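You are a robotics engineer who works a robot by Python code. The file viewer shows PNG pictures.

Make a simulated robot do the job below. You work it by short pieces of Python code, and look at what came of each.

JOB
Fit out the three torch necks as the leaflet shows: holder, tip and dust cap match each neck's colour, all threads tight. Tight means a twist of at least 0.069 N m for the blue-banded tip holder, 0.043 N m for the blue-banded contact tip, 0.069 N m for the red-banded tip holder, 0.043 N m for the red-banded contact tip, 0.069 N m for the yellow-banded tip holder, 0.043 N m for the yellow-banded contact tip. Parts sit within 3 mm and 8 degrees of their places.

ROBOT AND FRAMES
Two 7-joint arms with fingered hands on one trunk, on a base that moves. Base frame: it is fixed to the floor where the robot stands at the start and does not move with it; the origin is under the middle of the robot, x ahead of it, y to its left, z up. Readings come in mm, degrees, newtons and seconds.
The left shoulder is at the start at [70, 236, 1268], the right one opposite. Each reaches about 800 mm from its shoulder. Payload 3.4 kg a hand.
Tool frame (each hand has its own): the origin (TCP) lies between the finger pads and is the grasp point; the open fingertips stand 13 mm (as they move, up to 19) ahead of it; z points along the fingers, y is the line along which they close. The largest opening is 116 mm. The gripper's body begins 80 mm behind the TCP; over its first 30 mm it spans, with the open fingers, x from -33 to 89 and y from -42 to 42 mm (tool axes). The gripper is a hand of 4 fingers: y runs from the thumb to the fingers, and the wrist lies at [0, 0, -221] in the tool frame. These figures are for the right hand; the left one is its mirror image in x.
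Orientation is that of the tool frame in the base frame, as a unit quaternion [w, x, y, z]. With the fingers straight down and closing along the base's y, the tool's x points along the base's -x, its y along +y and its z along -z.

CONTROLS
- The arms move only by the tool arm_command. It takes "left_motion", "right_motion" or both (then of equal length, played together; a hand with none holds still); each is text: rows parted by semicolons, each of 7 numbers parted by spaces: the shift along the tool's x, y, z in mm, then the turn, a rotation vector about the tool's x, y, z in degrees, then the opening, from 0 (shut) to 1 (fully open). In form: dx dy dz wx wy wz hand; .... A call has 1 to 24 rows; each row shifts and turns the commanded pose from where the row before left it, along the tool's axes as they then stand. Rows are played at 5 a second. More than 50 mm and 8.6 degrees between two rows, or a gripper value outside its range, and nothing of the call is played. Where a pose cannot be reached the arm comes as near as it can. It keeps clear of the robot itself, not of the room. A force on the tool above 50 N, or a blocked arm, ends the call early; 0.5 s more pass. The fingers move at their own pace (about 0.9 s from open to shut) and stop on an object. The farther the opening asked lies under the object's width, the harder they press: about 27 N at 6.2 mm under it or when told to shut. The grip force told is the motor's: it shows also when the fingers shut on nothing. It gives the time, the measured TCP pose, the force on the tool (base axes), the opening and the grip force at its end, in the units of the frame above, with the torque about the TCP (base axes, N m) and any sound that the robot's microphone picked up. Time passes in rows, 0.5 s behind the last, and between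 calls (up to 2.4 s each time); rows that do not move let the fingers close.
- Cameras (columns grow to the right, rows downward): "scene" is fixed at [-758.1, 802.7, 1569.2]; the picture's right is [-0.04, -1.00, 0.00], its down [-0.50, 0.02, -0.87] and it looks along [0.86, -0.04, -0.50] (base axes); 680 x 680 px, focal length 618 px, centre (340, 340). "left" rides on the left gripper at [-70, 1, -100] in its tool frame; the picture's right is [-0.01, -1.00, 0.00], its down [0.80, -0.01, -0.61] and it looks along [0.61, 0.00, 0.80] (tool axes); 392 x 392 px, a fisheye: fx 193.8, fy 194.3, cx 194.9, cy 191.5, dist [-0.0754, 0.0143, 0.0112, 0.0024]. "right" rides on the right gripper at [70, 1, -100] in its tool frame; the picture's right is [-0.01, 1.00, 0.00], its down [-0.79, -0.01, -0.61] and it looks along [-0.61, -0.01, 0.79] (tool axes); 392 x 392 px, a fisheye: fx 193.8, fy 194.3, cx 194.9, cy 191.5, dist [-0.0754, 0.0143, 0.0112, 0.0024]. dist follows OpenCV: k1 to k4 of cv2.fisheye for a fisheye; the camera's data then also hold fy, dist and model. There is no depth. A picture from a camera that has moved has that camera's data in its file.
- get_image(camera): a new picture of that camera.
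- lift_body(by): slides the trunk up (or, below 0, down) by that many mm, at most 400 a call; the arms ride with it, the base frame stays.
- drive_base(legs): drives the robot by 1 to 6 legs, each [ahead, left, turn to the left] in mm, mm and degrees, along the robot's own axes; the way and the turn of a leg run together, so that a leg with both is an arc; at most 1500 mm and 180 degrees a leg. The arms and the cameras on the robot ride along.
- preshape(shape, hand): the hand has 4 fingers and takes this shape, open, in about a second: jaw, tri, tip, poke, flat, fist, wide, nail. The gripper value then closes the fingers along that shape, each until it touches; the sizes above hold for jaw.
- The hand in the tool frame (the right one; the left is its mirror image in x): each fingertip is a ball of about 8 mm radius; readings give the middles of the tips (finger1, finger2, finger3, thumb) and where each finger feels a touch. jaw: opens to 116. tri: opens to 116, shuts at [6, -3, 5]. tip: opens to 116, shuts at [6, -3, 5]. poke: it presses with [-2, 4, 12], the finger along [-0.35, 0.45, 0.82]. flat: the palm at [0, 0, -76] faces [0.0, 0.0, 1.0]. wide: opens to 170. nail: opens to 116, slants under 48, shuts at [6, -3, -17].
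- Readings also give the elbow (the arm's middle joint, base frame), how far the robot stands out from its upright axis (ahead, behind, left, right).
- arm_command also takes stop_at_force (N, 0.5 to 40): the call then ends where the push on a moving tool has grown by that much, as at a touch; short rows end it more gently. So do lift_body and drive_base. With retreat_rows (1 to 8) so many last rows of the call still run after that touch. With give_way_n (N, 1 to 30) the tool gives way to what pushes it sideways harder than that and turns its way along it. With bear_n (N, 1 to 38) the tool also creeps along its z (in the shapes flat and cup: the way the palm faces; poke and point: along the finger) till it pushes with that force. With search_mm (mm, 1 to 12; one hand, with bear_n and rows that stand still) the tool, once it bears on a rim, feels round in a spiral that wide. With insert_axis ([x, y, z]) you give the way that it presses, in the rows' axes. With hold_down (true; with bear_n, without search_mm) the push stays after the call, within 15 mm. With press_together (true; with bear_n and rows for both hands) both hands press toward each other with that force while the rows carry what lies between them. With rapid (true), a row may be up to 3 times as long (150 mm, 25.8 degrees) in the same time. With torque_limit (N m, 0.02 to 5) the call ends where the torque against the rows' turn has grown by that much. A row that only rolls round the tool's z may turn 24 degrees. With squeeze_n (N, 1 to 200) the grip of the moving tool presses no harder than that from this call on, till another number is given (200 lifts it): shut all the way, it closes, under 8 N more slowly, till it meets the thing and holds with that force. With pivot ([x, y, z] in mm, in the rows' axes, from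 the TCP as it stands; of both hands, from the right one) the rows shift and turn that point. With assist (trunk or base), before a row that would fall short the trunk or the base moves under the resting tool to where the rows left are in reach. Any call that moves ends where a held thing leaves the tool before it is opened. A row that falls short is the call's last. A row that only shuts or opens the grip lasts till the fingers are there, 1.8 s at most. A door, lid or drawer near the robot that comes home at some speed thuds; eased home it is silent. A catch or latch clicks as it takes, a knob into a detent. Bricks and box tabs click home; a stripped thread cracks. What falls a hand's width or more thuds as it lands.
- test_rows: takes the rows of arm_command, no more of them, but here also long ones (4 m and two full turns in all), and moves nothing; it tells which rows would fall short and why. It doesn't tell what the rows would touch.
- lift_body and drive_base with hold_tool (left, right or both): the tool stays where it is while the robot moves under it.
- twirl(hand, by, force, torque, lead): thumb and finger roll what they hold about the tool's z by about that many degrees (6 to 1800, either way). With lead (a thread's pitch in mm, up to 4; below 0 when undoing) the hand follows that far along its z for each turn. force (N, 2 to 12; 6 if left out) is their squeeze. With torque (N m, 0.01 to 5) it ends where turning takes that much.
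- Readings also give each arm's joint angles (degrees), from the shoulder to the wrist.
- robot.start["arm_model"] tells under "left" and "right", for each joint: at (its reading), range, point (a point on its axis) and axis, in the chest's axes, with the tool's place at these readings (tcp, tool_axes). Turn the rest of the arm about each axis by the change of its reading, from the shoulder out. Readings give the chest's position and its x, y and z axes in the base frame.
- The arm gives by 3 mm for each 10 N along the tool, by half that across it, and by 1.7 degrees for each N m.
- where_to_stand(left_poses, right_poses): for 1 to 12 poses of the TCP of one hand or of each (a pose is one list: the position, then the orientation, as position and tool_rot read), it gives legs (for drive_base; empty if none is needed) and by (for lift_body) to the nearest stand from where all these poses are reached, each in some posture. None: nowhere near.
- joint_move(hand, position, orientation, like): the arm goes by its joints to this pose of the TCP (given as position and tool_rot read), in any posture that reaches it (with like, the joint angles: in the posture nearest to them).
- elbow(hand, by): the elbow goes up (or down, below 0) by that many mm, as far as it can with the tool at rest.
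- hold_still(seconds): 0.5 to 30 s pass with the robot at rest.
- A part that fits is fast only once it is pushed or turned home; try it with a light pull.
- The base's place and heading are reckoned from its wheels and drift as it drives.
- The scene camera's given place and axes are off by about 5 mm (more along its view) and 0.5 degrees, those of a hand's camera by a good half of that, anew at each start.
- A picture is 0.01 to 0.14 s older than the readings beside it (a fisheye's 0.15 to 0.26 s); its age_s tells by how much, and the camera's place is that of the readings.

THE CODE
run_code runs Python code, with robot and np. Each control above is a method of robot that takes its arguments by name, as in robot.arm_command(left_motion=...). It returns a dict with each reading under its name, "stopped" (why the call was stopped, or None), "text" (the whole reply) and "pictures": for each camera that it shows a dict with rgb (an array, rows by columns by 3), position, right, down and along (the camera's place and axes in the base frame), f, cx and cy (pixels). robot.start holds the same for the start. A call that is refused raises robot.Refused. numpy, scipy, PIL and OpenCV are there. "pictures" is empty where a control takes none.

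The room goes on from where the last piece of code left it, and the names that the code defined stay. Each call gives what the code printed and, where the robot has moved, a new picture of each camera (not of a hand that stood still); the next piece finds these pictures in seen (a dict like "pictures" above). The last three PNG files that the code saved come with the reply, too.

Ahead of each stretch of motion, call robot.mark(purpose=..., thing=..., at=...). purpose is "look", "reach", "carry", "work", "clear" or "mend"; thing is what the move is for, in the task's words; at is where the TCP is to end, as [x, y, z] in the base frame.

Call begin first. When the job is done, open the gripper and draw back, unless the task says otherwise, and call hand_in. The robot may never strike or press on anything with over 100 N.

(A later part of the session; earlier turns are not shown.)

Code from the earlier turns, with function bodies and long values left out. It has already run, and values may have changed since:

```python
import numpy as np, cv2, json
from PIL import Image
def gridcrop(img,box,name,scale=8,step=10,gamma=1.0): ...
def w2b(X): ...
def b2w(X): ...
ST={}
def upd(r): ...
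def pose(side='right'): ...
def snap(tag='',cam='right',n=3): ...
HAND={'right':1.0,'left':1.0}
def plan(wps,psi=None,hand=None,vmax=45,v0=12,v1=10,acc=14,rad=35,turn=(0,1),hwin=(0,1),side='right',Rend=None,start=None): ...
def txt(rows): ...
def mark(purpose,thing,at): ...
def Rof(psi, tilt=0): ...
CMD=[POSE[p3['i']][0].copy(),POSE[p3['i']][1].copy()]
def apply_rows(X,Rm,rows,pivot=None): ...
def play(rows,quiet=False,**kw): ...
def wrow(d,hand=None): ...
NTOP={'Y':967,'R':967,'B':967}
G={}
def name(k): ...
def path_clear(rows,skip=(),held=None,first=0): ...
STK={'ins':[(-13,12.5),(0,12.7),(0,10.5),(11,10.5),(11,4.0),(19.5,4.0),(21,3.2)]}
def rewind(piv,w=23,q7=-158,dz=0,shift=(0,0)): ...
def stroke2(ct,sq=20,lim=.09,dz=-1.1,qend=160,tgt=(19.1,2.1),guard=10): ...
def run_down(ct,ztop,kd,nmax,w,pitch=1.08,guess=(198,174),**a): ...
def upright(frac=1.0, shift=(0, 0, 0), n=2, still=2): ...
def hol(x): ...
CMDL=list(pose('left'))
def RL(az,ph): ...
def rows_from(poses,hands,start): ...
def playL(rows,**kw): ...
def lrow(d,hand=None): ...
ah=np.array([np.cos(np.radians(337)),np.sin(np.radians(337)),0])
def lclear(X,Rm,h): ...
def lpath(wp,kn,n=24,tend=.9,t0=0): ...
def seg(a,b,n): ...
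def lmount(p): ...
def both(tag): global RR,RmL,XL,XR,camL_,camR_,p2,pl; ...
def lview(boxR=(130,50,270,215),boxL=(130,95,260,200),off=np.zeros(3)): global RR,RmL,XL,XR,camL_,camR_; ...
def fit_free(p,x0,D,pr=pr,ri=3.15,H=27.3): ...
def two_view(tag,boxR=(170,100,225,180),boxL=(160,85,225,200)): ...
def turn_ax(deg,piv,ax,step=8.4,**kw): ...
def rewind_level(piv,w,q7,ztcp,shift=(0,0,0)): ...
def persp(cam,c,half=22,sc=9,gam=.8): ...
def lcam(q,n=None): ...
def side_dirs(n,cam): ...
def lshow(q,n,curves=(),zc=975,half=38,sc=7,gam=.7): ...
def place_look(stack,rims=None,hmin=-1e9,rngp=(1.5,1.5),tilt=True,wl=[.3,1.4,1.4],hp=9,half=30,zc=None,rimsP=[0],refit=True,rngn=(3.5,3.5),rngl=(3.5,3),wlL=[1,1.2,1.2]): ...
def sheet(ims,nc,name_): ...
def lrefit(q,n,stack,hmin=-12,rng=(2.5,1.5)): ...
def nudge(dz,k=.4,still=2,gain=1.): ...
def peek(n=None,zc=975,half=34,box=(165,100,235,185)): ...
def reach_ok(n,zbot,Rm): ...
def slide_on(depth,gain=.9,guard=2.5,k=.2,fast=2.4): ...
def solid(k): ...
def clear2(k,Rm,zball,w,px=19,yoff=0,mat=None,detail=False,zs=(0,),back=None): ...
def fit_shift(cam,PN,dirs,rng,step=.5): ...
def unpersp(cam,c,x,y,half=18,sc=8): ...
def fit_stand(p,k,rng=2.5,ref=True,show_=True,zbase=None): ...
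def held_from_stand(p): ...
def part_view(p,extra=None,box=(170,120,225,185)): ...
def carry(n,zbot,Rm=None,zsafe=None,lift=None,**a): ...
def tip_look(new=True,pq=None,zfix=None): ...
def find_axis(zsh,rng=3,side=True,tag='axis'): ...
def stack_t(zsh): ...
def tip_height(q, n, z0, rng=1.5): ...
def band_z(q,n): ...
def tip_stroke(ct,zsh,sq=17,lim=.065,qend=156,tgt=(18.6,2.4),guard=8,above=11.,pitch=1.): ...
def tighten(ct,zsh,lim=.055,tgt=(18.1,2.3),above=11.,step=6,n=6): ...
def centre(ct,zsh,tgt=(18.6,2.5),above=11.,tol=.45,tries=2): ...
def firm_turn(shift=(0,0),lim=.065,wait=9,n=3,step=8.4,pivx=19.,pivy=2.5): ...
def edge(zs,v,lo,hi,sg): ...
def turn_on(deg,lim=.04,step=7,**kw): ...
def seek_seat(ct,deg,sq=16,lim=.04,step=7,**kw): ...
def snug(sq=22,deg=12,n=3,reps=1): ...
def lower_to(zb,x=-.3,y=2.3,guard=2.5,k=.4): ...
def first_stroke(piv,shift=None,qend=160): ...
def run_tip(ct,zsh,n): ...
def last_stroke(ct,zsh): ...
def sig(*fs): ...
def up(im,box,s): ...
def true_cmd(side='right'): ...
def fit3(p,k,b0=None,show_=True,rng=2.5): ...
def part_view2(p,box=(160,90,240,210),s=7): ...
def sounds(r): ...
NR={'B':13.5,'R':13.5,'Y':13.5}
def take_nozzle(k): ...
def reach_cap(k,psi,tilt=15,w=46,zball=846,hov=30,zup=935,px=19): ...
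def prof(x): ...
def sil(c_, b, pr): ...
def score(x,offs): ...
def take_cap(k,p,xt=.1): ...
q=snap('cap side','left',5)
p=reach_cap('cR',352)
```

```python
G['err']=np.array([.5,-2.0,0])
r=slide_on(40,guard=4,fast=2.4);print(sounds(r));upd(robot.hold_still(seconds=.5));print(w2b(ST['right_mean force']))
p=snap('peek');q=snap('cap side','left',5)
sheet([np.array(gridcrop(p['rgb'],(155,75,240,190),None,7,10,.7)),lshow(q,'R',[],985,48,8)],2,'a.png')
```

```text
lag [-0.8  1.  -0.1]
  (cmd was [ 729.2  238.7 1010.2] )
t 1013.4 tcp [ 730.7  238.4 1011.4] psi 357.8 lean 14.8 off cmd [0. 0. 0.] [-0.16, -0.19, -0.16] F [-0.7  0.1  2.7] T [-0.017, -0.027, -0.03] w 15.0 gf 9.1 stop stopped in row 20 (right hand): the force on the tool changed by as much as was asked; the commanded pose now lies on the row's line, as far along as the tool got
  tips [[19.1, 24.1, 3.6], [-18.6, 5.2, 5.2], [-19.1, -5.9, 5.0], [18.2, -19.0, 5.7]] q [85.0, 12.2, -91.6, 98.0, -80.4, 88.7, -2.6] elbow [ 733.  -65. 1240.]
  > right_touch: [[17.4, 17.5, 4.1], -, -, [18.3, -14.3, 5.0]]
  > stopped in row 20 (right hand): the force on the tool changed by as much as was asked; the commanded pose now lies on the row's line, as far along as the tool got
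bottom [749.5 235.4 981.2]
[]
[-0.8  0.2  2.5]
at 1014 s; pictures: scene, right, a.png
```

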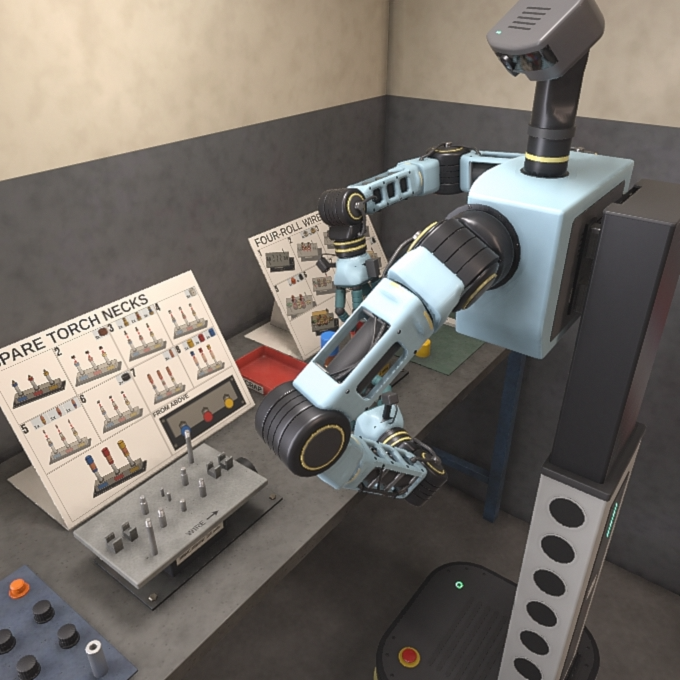

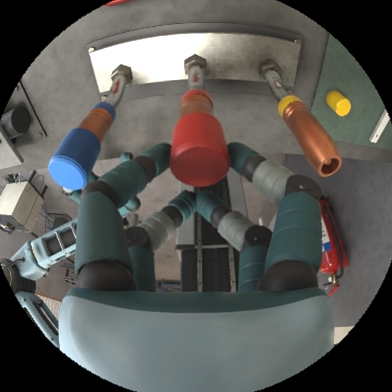

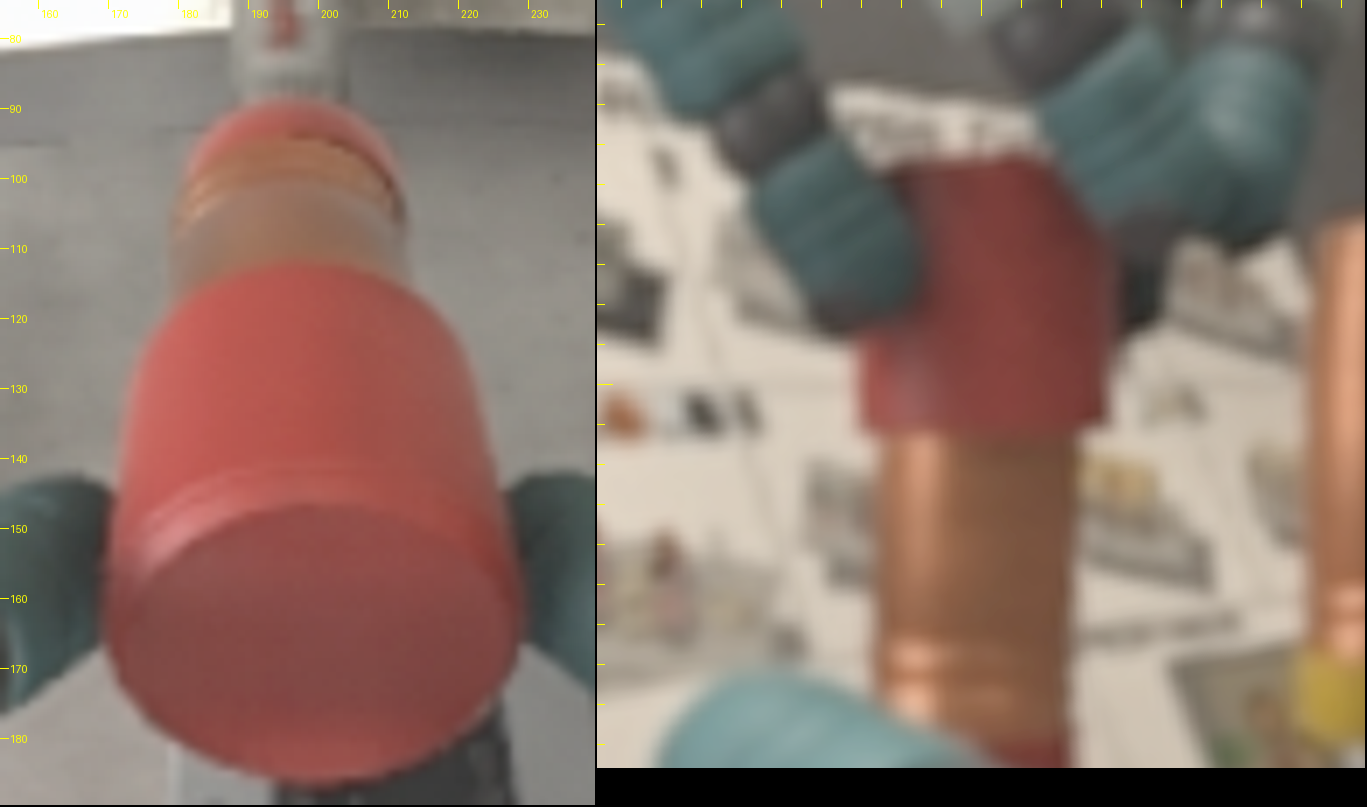

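```python
CMD[0]=true_cmd();mark('work',name('cR'),CMD[0]-[0,0,1])
r=play([wrow([0,0,-1.2])]*3+[wrow([0,0,0])],squeeze_n=16);print(sounds(r))
mark('clear',name('cR'),CMD[0]+[0,0,50])
play([wrow([0,0,1.8])]*2+[wrow([0,0,0],46/116)],quiet=True)
NTOP['R']=1014.5;NR['R']=17;q=snap('cap side','left',5);Image.fromarray(lshow(q,'R',[],985,48,8)).save('c.png');CMD[0]=true_cmd()
p=reach_cap('cY',358)
```

```text
t 1014.7 tcp [ 730.6  238.1 1011.5] psi 357.8 lean 14.9 off cmd [ 0.8 -0.2  2.8] [-0.01, -0.14, -0.18] F [0.5 0.9 6.4] T [0.03, -0.131, 0.01] w 15.2 gf 16.3 stop None
  tips [[19.6, 22.1, 4.1], [-18.6, 5.2, 5.2], [-18.9, -4.4, 4.5], [17.8, -19.1, 4.3]] q [84.9, 12.4, -91.7, 98.3, -80.6, 88.5, -2.5] elbow [ 734.  -66. 1239.]
  > right_touch: [[18.4, 18.7, 4.5], -, -, [19.4, -13.7, 3.7]]
[]
rows 12 clear 25.1 ('Y', 5)
t 1019.8 tcp [711.2   0.5 887.2] psi 357.9 lean 15.0 off cmd [0.2 0.7 1.5] [0.05, -0.02, -0.13] F [-0.7 -0.2 -1.2] T [0.02, -0.009, 0.02] w 46.4 gf 0.0 stop None
  tips [[18.4, 32.0, 4.4], [-18.7, 30.9, 5.1], [-18.9, -30.9, 4.2], [18.2, -30.8, 5.2]] q [70.7, 57.2, -99.8, 117.9, -98.3, 78.8, -26.6] elbow [ 621. -248. 1206.]
  > right_mean force: [0.12, 0.05, -0.29]
cY seen [727.9   1.1 857.2] vs map [-0.1  1.9] radii [16.3] score 5.1 pinch [728.5   0.5 877.8]
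cY at [727.8   0.9 824.2] vs map [-0.3  1.7] 6.1 | from pinch: x -0.85 y -0.35 pinch z 878.5
at 1020 s; pictures: scene, right, c.png, b.png, a.png
```

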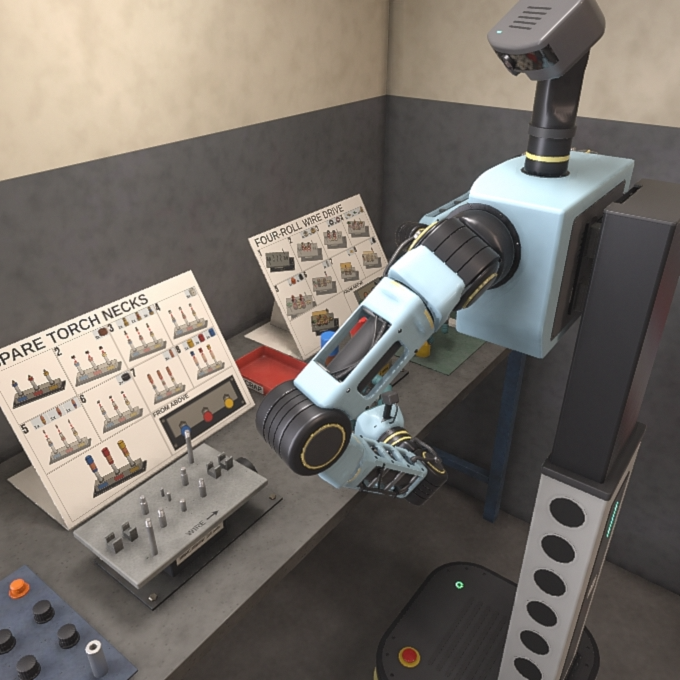

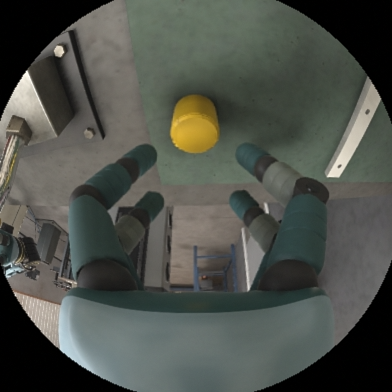

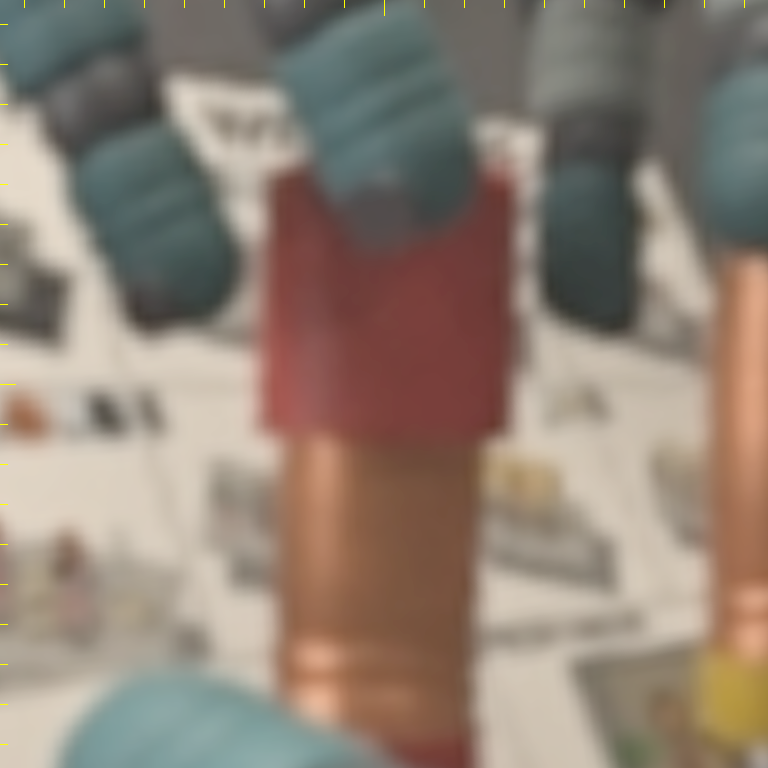

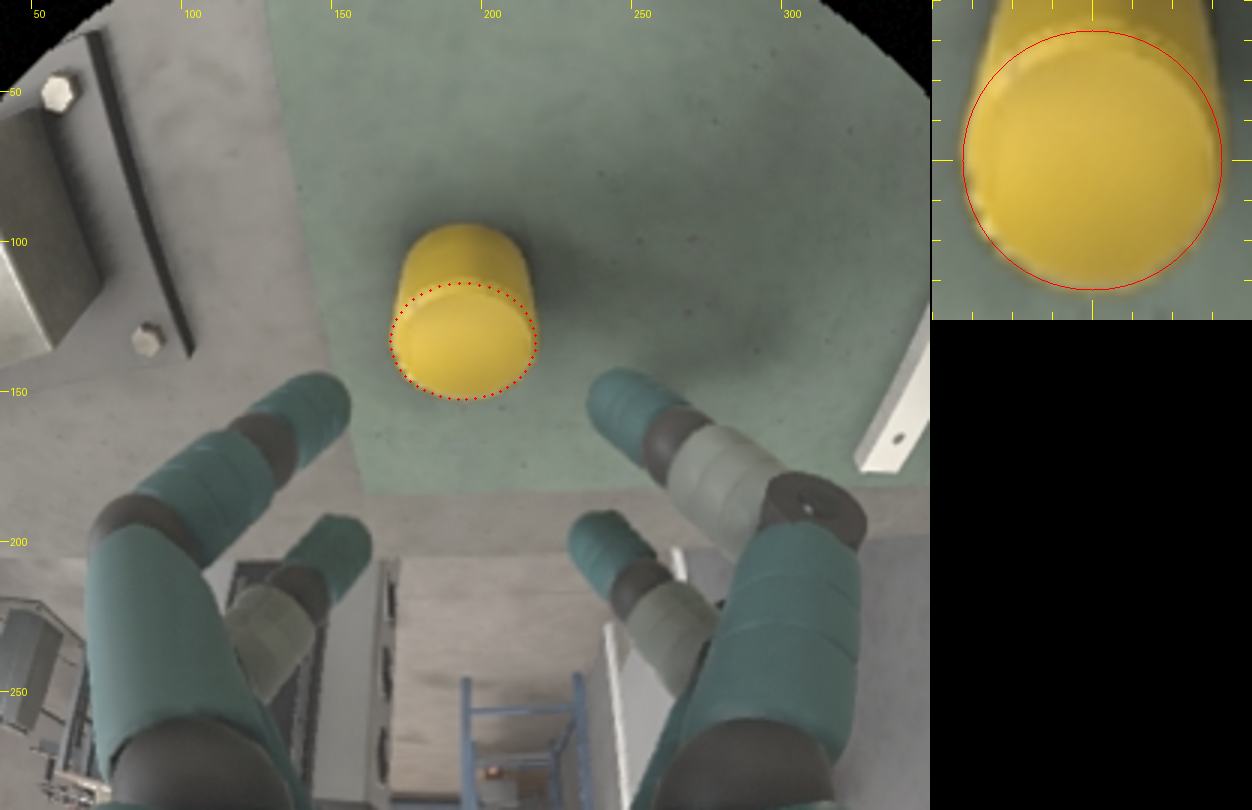

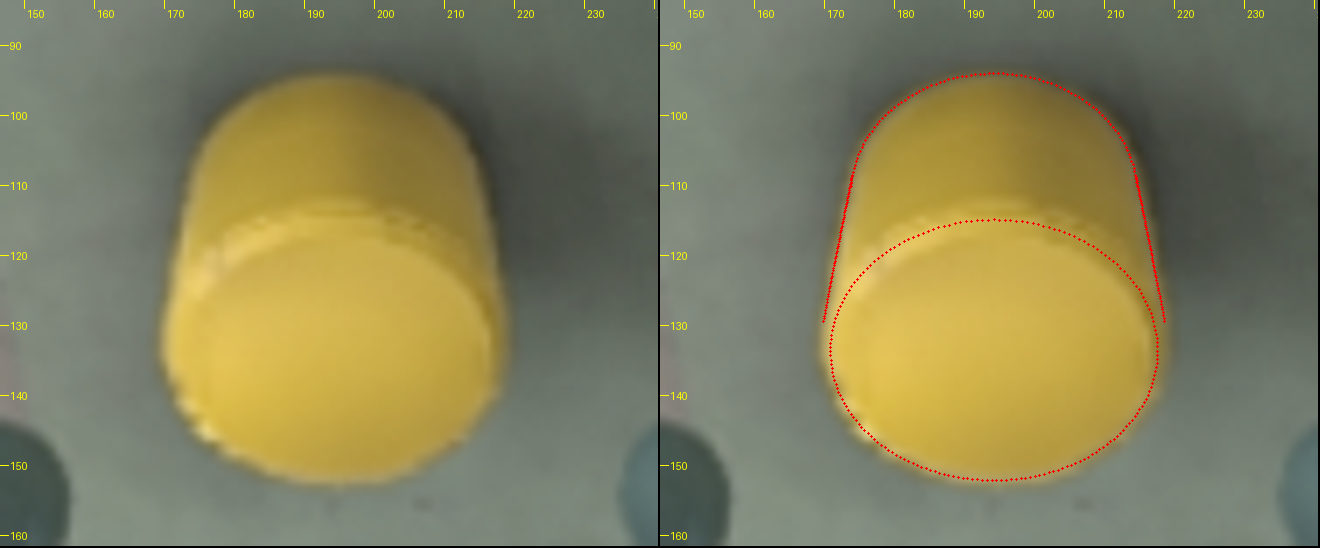

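```python
take_cap('cY',p,xt=.2)
```

```text
cY at [727.8   0.9 824.2] vs map [-0.3  1.7] 6.1 | from pinch: x -0.85 y -0.35 pinch z 878.5
move [ -0.8   2.1 -30.9] lag [0.6 1.7 1.2]
t 1021.8 tcp [709.7   1.8 856.6] psi 357.9 lean 15.0 off cmd [-0.7 -0.7  0.4] [0.05, -0.02, -0.13] F [ 0.2  0.1 -0.4] T [-0.044, -0.01, 0.0] w 46.4 gf 0.0 stop None
  tips [[18.4, 32.0, 4.4], [-18.7, 30.9, 5.1], [-18.9, -30.9, 4.2], [18.2, -30.8, 5.2]] q [67.4, 55.1, -101.3, 114.3, -101.3, 75.5, -27.2] elbow [ 624. -242. 1189.]
  > right_mean force: [-0.01, -0.2, 0.17]
cY at [729.2  -0.1 824.2] vs map [1.1 0.7] 5.7 | from pinch: x 1.63 y 1.72 pinch z 847.5
t 1024.6 tcp [711.8  -0.1 855.5] psi 357.9 lean 15.0 off cmd [ 0.3 -2.  -0.7] [0.05, -0.02, -0.13] F [-0.3 -0.3 -0.6] T [-0.006, 0.008, 0.0] w 22.3 gf 10.0 stop None
  tips [[19.3, 24.2, 4.3], [-18.9, 8.4, 2.9], [-18.9, -3.0, 1.7], [17.6, -20.6, 4.0]] q [67.4, 55.1, -101.3, 114.0, -101.2, 75.5, -27.5] elbow [ 624. -242. 1189.]
  > right_mean force: [-0.18, 0.03, 0.03]
  > right_touch: [[19.5, 18.3, 3.8], -, -, [19.7, -16.5, 4.2]]
cY at [729.3  -0.8 824.2] vs map [1.2 0.1] 5.6 | from pinch: x 0.63 y 1.31 pinch z 846.9
in hand: top [17.13, 1.41, -5.79] bot [25.68, 1.38, 26.09] tilt in tool [14.8 -0. ] tilt in world [-0. -0.] 4.8
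at 1025 s; pictures: scene, right, a.png
```

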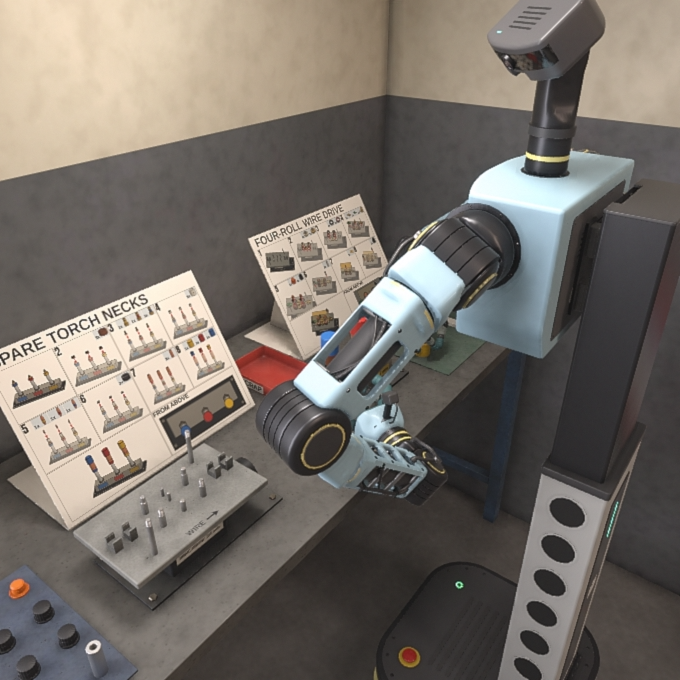

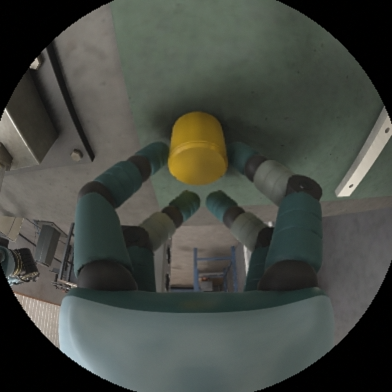

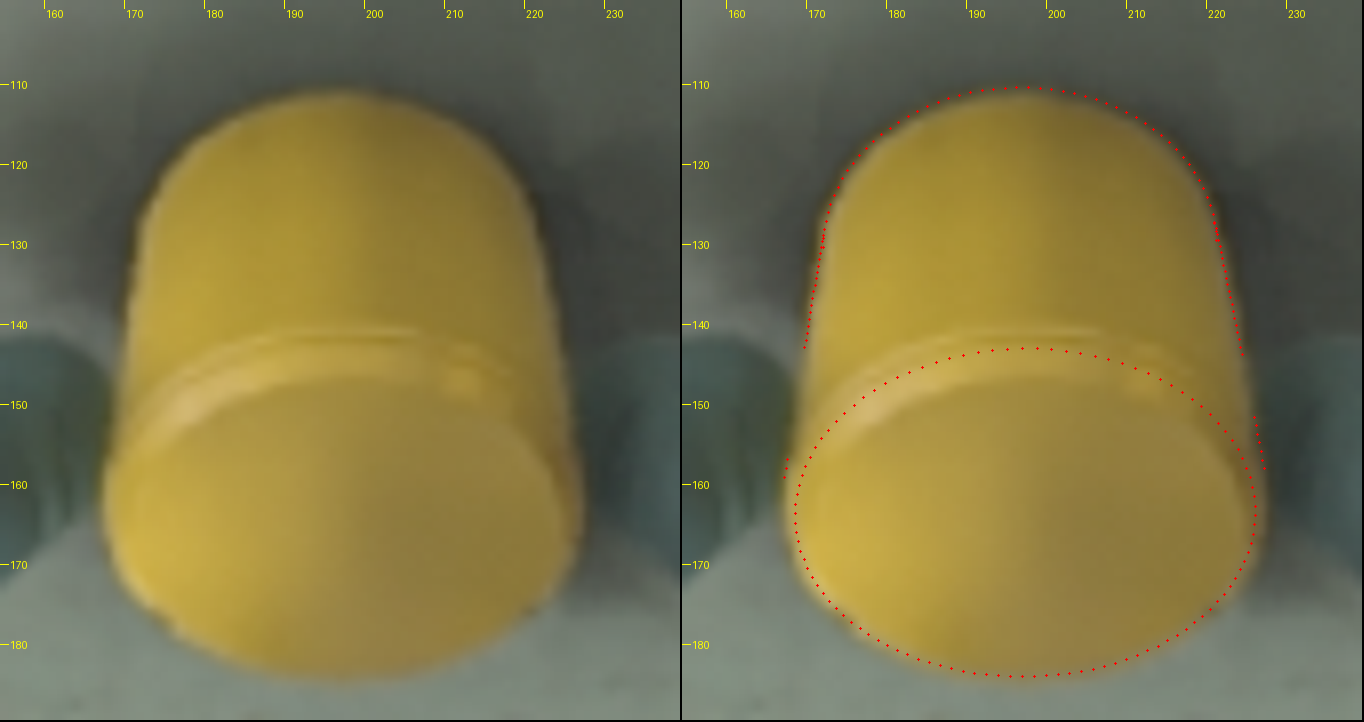

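```python
CMD[0]=true_cmd()
carry('Y',1020,Rm=Rof(358,15),lift=1012,zsafe=1042)
place_look(STK['noz'],rims=[0,2,5],tilt=False,rngp=(1.5,1.5),zc=1015,half=32,hp=30,rngl=(2.5,2.5),refit=False);print(true_cmd(),CMD[0])
```

```text
rows 11 clear 2.4 ('Y', 10)
t 1027.4 tcp [ 729.4  149.3 1049.2] psi 357.9 lean 15.0 off cmd [ 0.6  0.8 -2.6] [-0.06, 0.03, -0.12] F [0. 0. 0.] T [0.01, -0.044, 0.04] w 22.1 gf 4.0 stop None
  tips [[19.4, 23.9, 3.9], [-18.9, 8.4, 2.9], [-19.5, -3.8, 2.6], [19.8, -21.7, 4.3]] q [88.3, 30.3, -87.9, 112.3, -76.0, 93.3, -5.6] elbow [ 711. -150. 1256.]
  > right_mean force: [-0.27, 0.34, -0.62]
  > right_touch: [[20.1, 18.1, 4.1], -, -, [20.5, -16.1, 3.6]]
left refit 0.02 -2.0 -0.57
right: neck vs map [ 2.9 -0.2] 4.8 err x 3.02 (corr 1.77) y 2.03 | left: err -1.78 (right says 1.25) dz 3.01 score 4.7 | bottom z 1021.6 | joint err [-0.  -2.2] tool 0.06 2.22
[ 729.1  149.1 1051.3] [ 728.8  148.5 1051.8]
at 1027 s; pictures: scene, right, a.png
```

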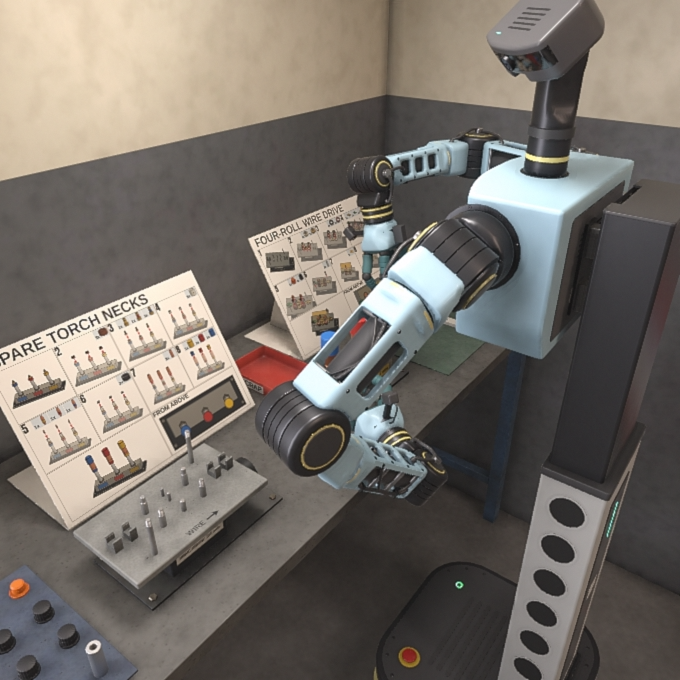

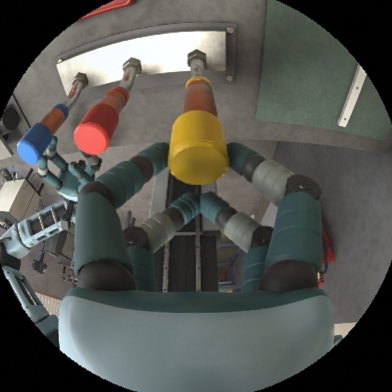

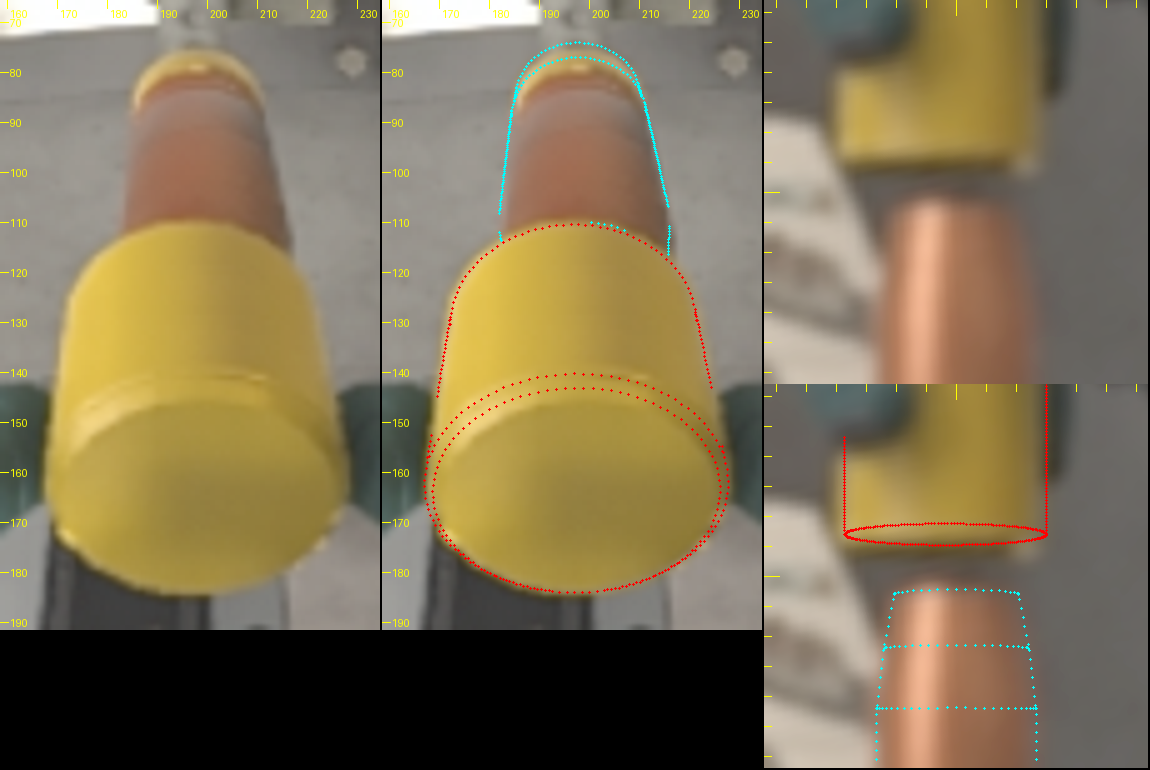

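```python
G['err']=np.array([-.7,-1.9,0])
nudge(15);print(ST['stopped'],pose()[0],ST['right_gripper_force'],ST['right_touch'],w2b(ST['right_mean force']))
place_look(STK['noz'],rims=[0,2,5],tilt=False,rngp=(1.5,1.5),zc=1002,half=32,hp=30,rngl=(2.5,2.5),refit=False)
```

```text
lag [ 0.   2.  -1.4]
None [ 729.3  148.2 1035.6] 4.2 [[20.2, 18.0, 4.1], None, None, [20.0, -15.2, 3.8]] [-0.3  0.4 -0.3]
left refit 0.44 -0.32 -0.64
right: neck vs map [0.7 0.1] 4.9 err x 0.80 (corr -0.45) y 0.44 | left: err -1.02 (right says 0.39) dz 3.01 score 5.0 | bottom z 1007.8 | joint err [-0.8 -0.5] tool -0.78 0.48
at 1029 s; pictures: scene, right, a.png
```

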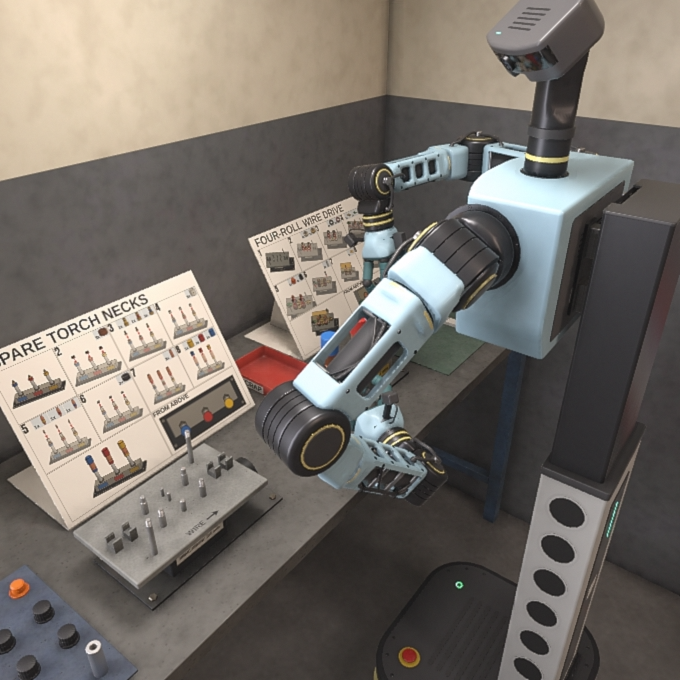

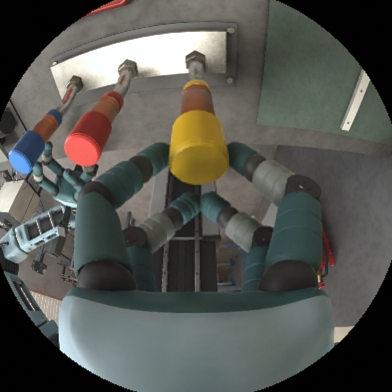

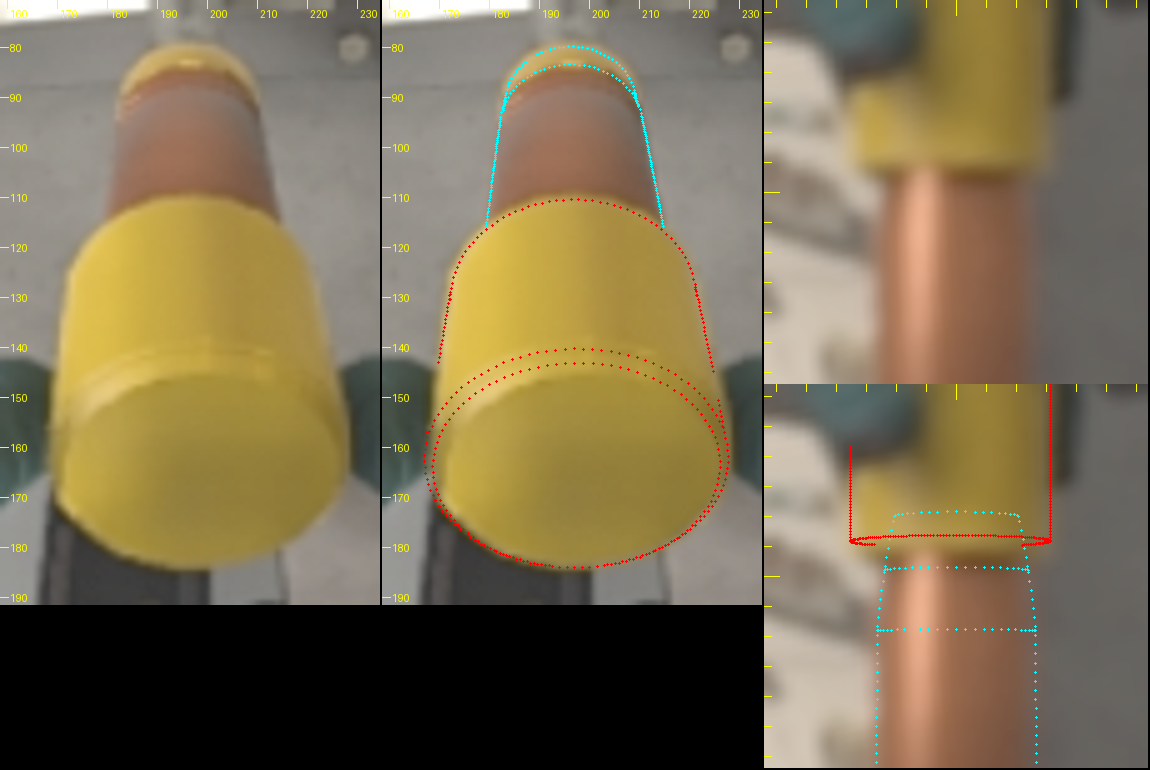

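```python
G['err']=np.array([-.4,-.3,0])
r=slide_on(27,guard=2.5,fast=2.2);print(sounds(r));upd(robot.hold_still(seconds=.5));print(w2b(ST['right_mean force']))
p=snap('peek');q=snap('cap side','left',5)
sheet([np.array(gridcrop(p['rgb'],(155,75,240,190),None,7,10,.7)),lshow(q,'Y',[],985,48,8)],2,'a.png')
```

```text
lag [0.6 0.5 0.7]
  (cmd was [ 728.4  148.9 1009.5] )
t 1032.5 tcp [ 728.9  147.9 1011.5] psi 357.9 lean 15.0 off cmd [0. 0. 0.] [-0.06, 0.03, -0.12] F [-1.4 -0.1 -1.2] T [0.003, 0.028, 0.0] w 20.9 gf 5.8 stop stopped in row 16 (right hand): the force on the tool changed by as much as was asked; the commanded pose now lies on the row's line, as far along as the tool got
  tips [[18.7, 23.3, 3.7], [-18.9, 8.4, 2.9], [-19.5, -3.8, 2.6], [18.8, -20.9, 4.3]] q [84.6, 30.6, -91.2, 112.1, -81.0, 89.9, -6.7] elbow [ 712. -150. 1242.]
  > right_touch: [[20.2, 17.4, 3.9], -, -, [19.7, -15.6, 4.2]]
  > stopped in row 16 (right hand): the force on the tool changed by as much as was asked; the commanded pose now lies on the row's line, as far along as the tool got
bottom [746.9 145.8 979.6]
[]
[-0.9 -0.5 -0.3]
at 1033 s; pictures: scene, right, a.png
```

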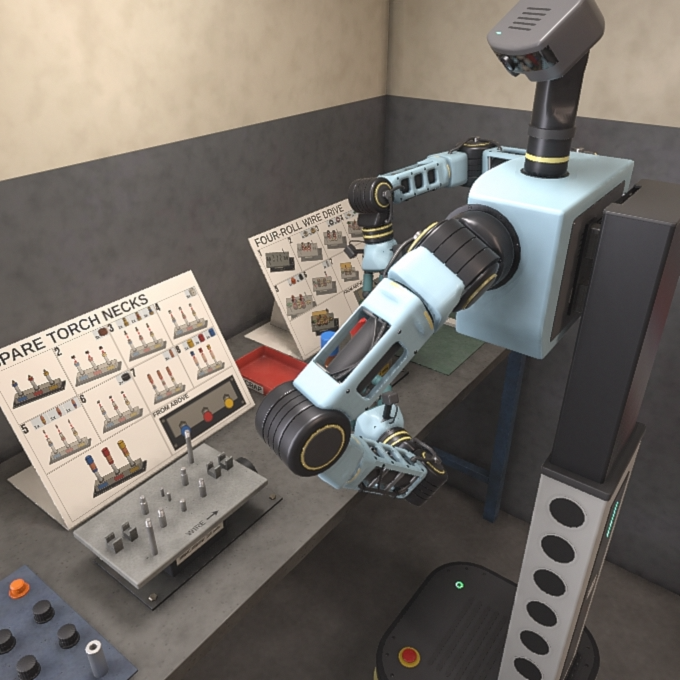

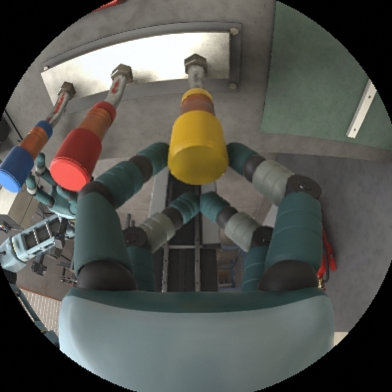

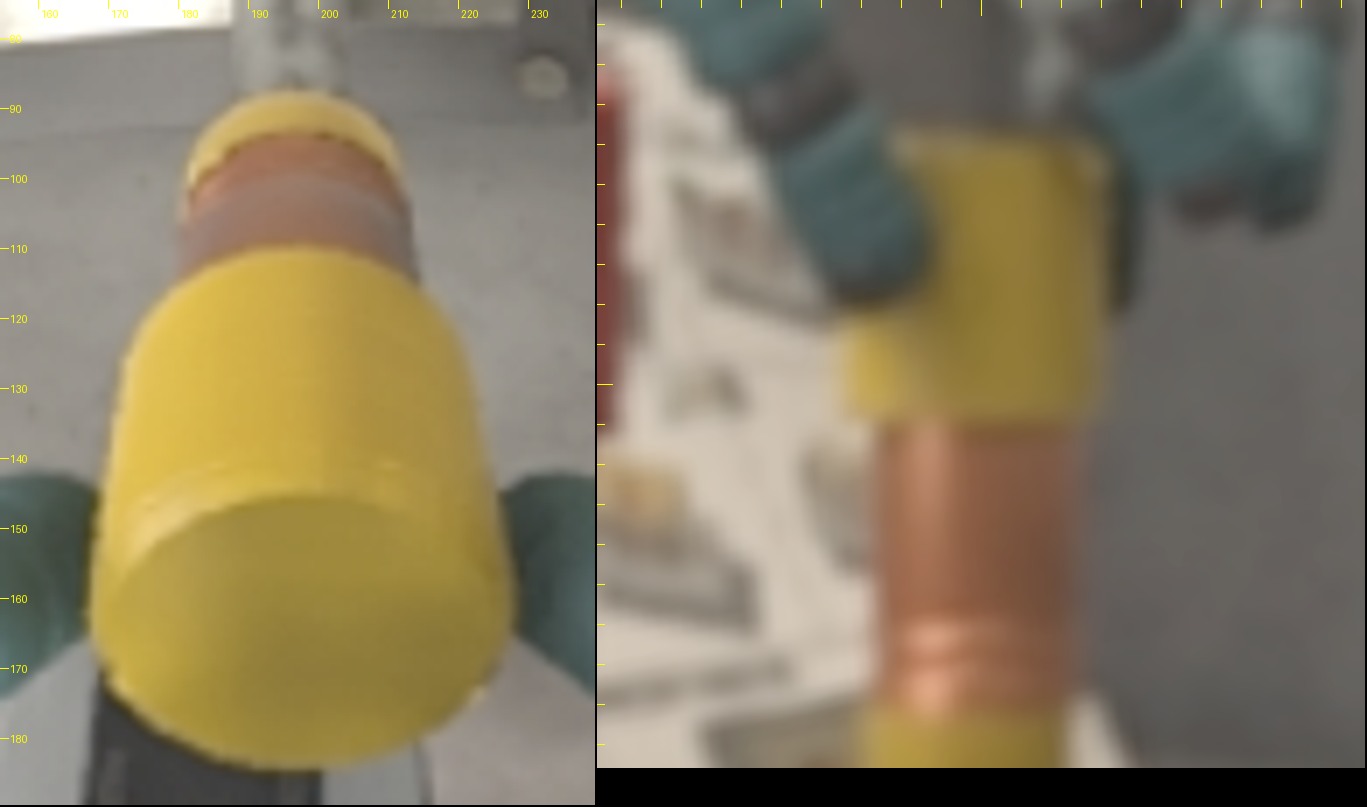

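```python
CMD[0]=true_cmd();mark('work',name('cY'),CMD[0]-[0,0,1])
r=play([wrow([0,0,-1.2])]*3+[wrow([0,0,0])],squeeze_n=12);print(sounds(r))
mark('clear',name('cY'),CMD[0]+[0,0,100])
play([wrow([0,0,1.5])]+[wrow([0,0,0],50/116)],quiet=True)
NTOP['Y']=1014.5;NR['Y']=17;p=snap('peek');q=snap('cap side','left',5);CMD[0]=true_cmd()
sheet([np.array(gridcrop(p['rgb'],(155,75,240,190),None,7,10,.7)),lshow(q,'Y',[],985,48,8)],2,'a.png')
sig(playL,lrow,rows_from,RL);print(CMDL,ah,pose('left'))
```

```text
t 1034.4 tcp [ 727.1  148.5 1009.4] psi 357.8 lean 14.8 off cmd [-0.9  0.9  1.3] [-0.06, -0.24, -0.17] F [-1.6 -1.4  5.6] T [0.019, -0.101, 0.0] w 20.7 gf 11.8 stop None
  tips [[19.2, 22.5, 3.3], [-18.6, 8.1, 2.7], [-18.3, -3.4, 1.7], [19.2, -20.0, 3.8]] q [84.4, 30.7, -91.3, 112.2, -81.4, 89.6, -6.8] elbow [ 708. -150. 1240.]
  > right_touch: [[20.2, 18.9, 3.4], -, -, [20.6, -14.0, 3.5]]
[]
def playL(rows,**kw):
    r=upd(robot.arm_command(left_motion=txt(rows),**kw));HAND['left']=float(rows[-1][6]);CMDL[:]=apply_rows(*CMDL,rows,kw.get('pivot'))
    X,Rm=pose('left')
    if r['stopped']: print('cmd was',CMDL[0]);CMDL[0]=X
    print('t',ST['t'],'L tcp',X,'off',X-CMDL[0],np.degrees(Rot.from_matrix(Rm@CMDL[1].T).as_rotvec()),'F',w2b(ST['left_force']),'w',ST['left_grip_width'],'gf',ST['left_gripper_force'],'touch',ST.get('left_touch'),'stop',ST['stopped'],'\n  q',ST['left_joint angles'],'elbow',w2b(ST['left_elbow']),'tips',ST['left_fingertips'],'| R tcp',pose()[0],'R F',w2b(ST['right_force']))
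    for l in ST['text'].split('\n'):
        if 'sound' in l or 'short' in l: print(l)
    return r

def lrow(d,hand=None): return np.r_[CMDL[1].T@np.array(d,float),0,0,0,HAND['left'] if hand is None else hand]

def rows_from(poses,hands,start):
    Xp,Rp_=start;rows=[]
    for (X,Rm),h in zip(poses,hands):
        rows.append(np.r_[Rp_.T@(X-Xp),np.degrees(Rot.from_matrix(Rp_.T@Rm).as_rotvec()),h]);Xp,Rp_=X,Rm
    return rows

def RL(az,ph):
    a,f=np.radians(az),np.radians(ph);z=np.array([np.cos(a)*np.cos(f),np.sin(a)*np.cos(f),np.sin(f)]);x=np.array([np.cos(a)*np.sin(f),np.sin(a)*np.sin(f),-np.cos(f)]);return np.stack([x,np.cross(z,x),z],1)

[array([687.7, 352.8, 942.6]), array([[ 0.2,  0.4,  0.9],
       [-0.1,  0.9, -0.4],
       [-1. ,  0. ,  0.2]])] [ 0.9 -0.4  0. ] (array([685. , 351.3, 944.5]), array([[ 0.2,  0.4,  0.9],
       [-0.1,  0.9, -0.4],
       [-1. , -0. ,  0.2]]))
at 1036 s; pictures: scene, right, a.png
```

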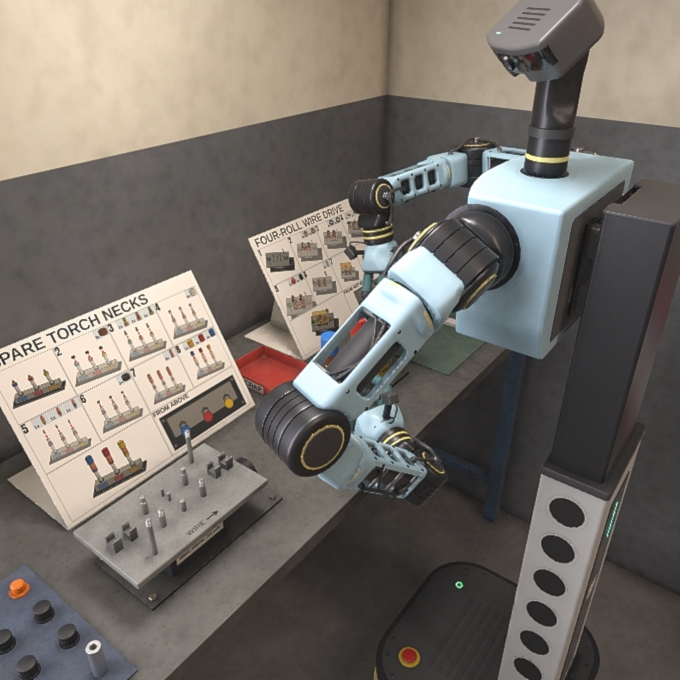

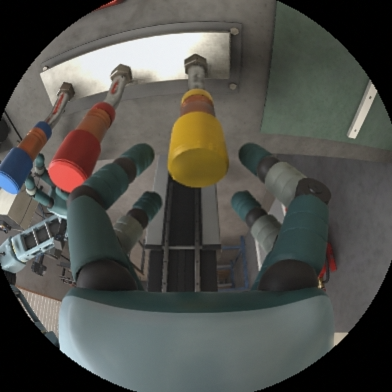

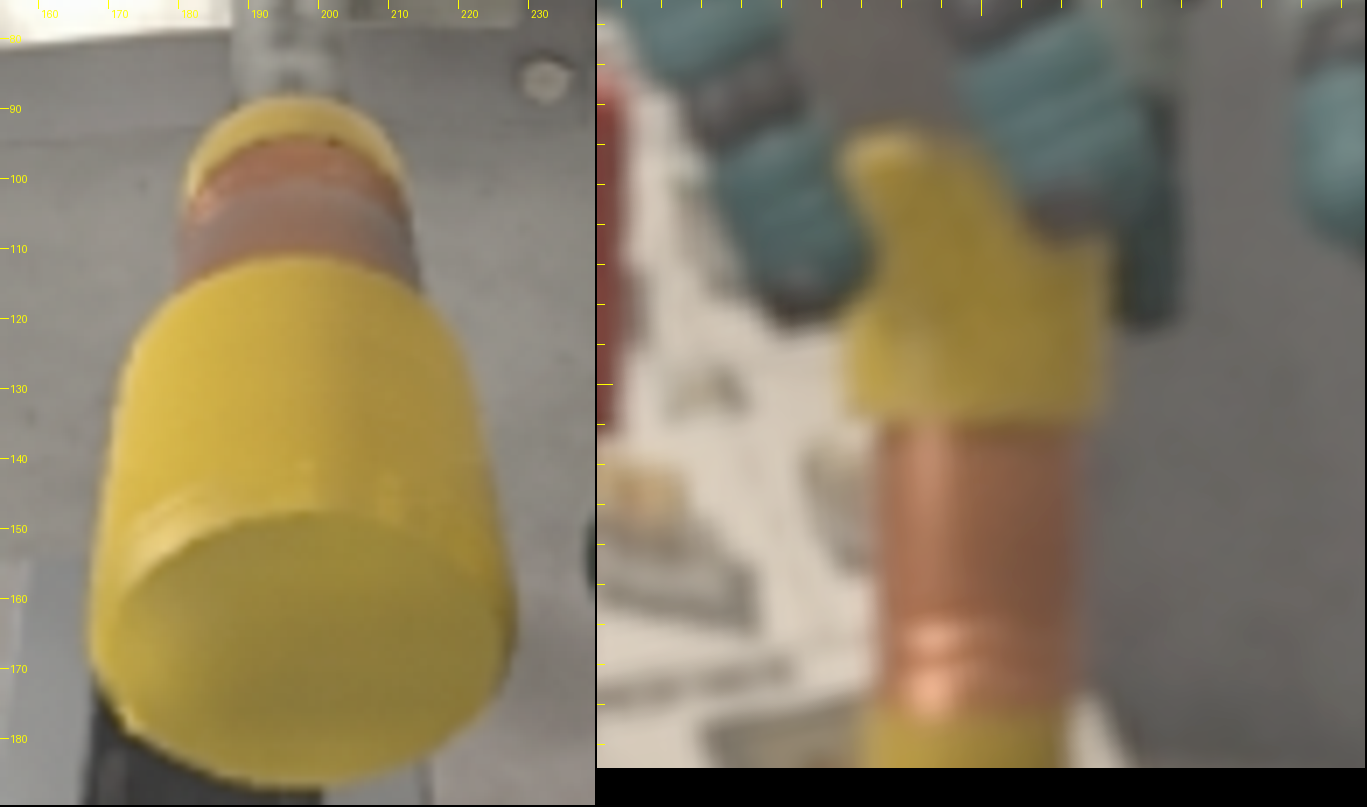

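```python
rowsR=plan([CMD[0]+[0,0,55],np.array([715,95,1135.])],Rend=CMD[1],hand=60/116,start=tuple(CMD),v0=8,v1=10,acc=8,rad=25,hwin=(.4,1))
n=len(rowsR);w_=np.sin(np.pi*(np.arange(n)+.5)/n);w_/=w_.sum();dL=-ah*75+[0,25,20]
rowsL=[lrow(dL*a) for a in w_]
t=robot.test_rows(right_motion=txt(rowsR),left_motion=txt(rowsL))['text'];print(n,t[:500]);c=path_clear(rowsR,(),None,0);print(c)
if t.startswith('every row is in reach') and c[0]>2:
    robot.mark(purpose='clear',thing='torch necks',at=[715,95,1135] and [float(x) for x in b2w(np.array([715,95,1135.]))])
    z=[np.r_[0,0,0,0,0,0,rowsR[-1][6]]]*2;zl=[lrow([0,0,0])]*2
    r=upd(robot.arm_command(right_motion=txt(rowsR+z),left_motion=txt(rowsL+zl)));HAND['right']=float(rowsR[-1][6])
    CMD[:]=apply_rows(*CMD,rowsR);CMDL[:]=apply_rows(*CMDL,rowsL)
    print(r['stopped'],sounds(r),pose()[0],pose('left')[0],w2b(ST['right_force']),w2b(ST['left_force']))
    q=snap('final','left',8);p=snap('final','right',8);s_=snap('final','scene',6)
    sheet([lshow(q,n_,[],975,55,5) for n_ in 'BRY'],3,'a.png');Image.fromarray(up(p['rgb'],(20,10,300,220),4)).save('b.png')
```

```text
8 every row is in reach
left fingertips at the last pose, as now bent (base frame): [[65.0, 761.0, 984.0], [72.0, 764.0, 947.0], [99.0, 712.0, 947.0], [92.0, 709.0, 984.0]]
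right fingertips at the last pose, as now bent (base frame): [[418.0, 603.0, 1127.0], [392.0, 577.0, 1136.0], [344.0, 619.0, 1135.0], [368.0, 647.0, 1125.0]]
(np.float64(7.57993366863521), 'Y', 0)
None [] [ 716.9   95.8 1135.2] [616.  405.6 963.3] [ 0.2 -1.2  0.1] [ 0.2 -0.4 -0.1]
at 1039 s; pictures: scene, right, left, a.png, b.png
```

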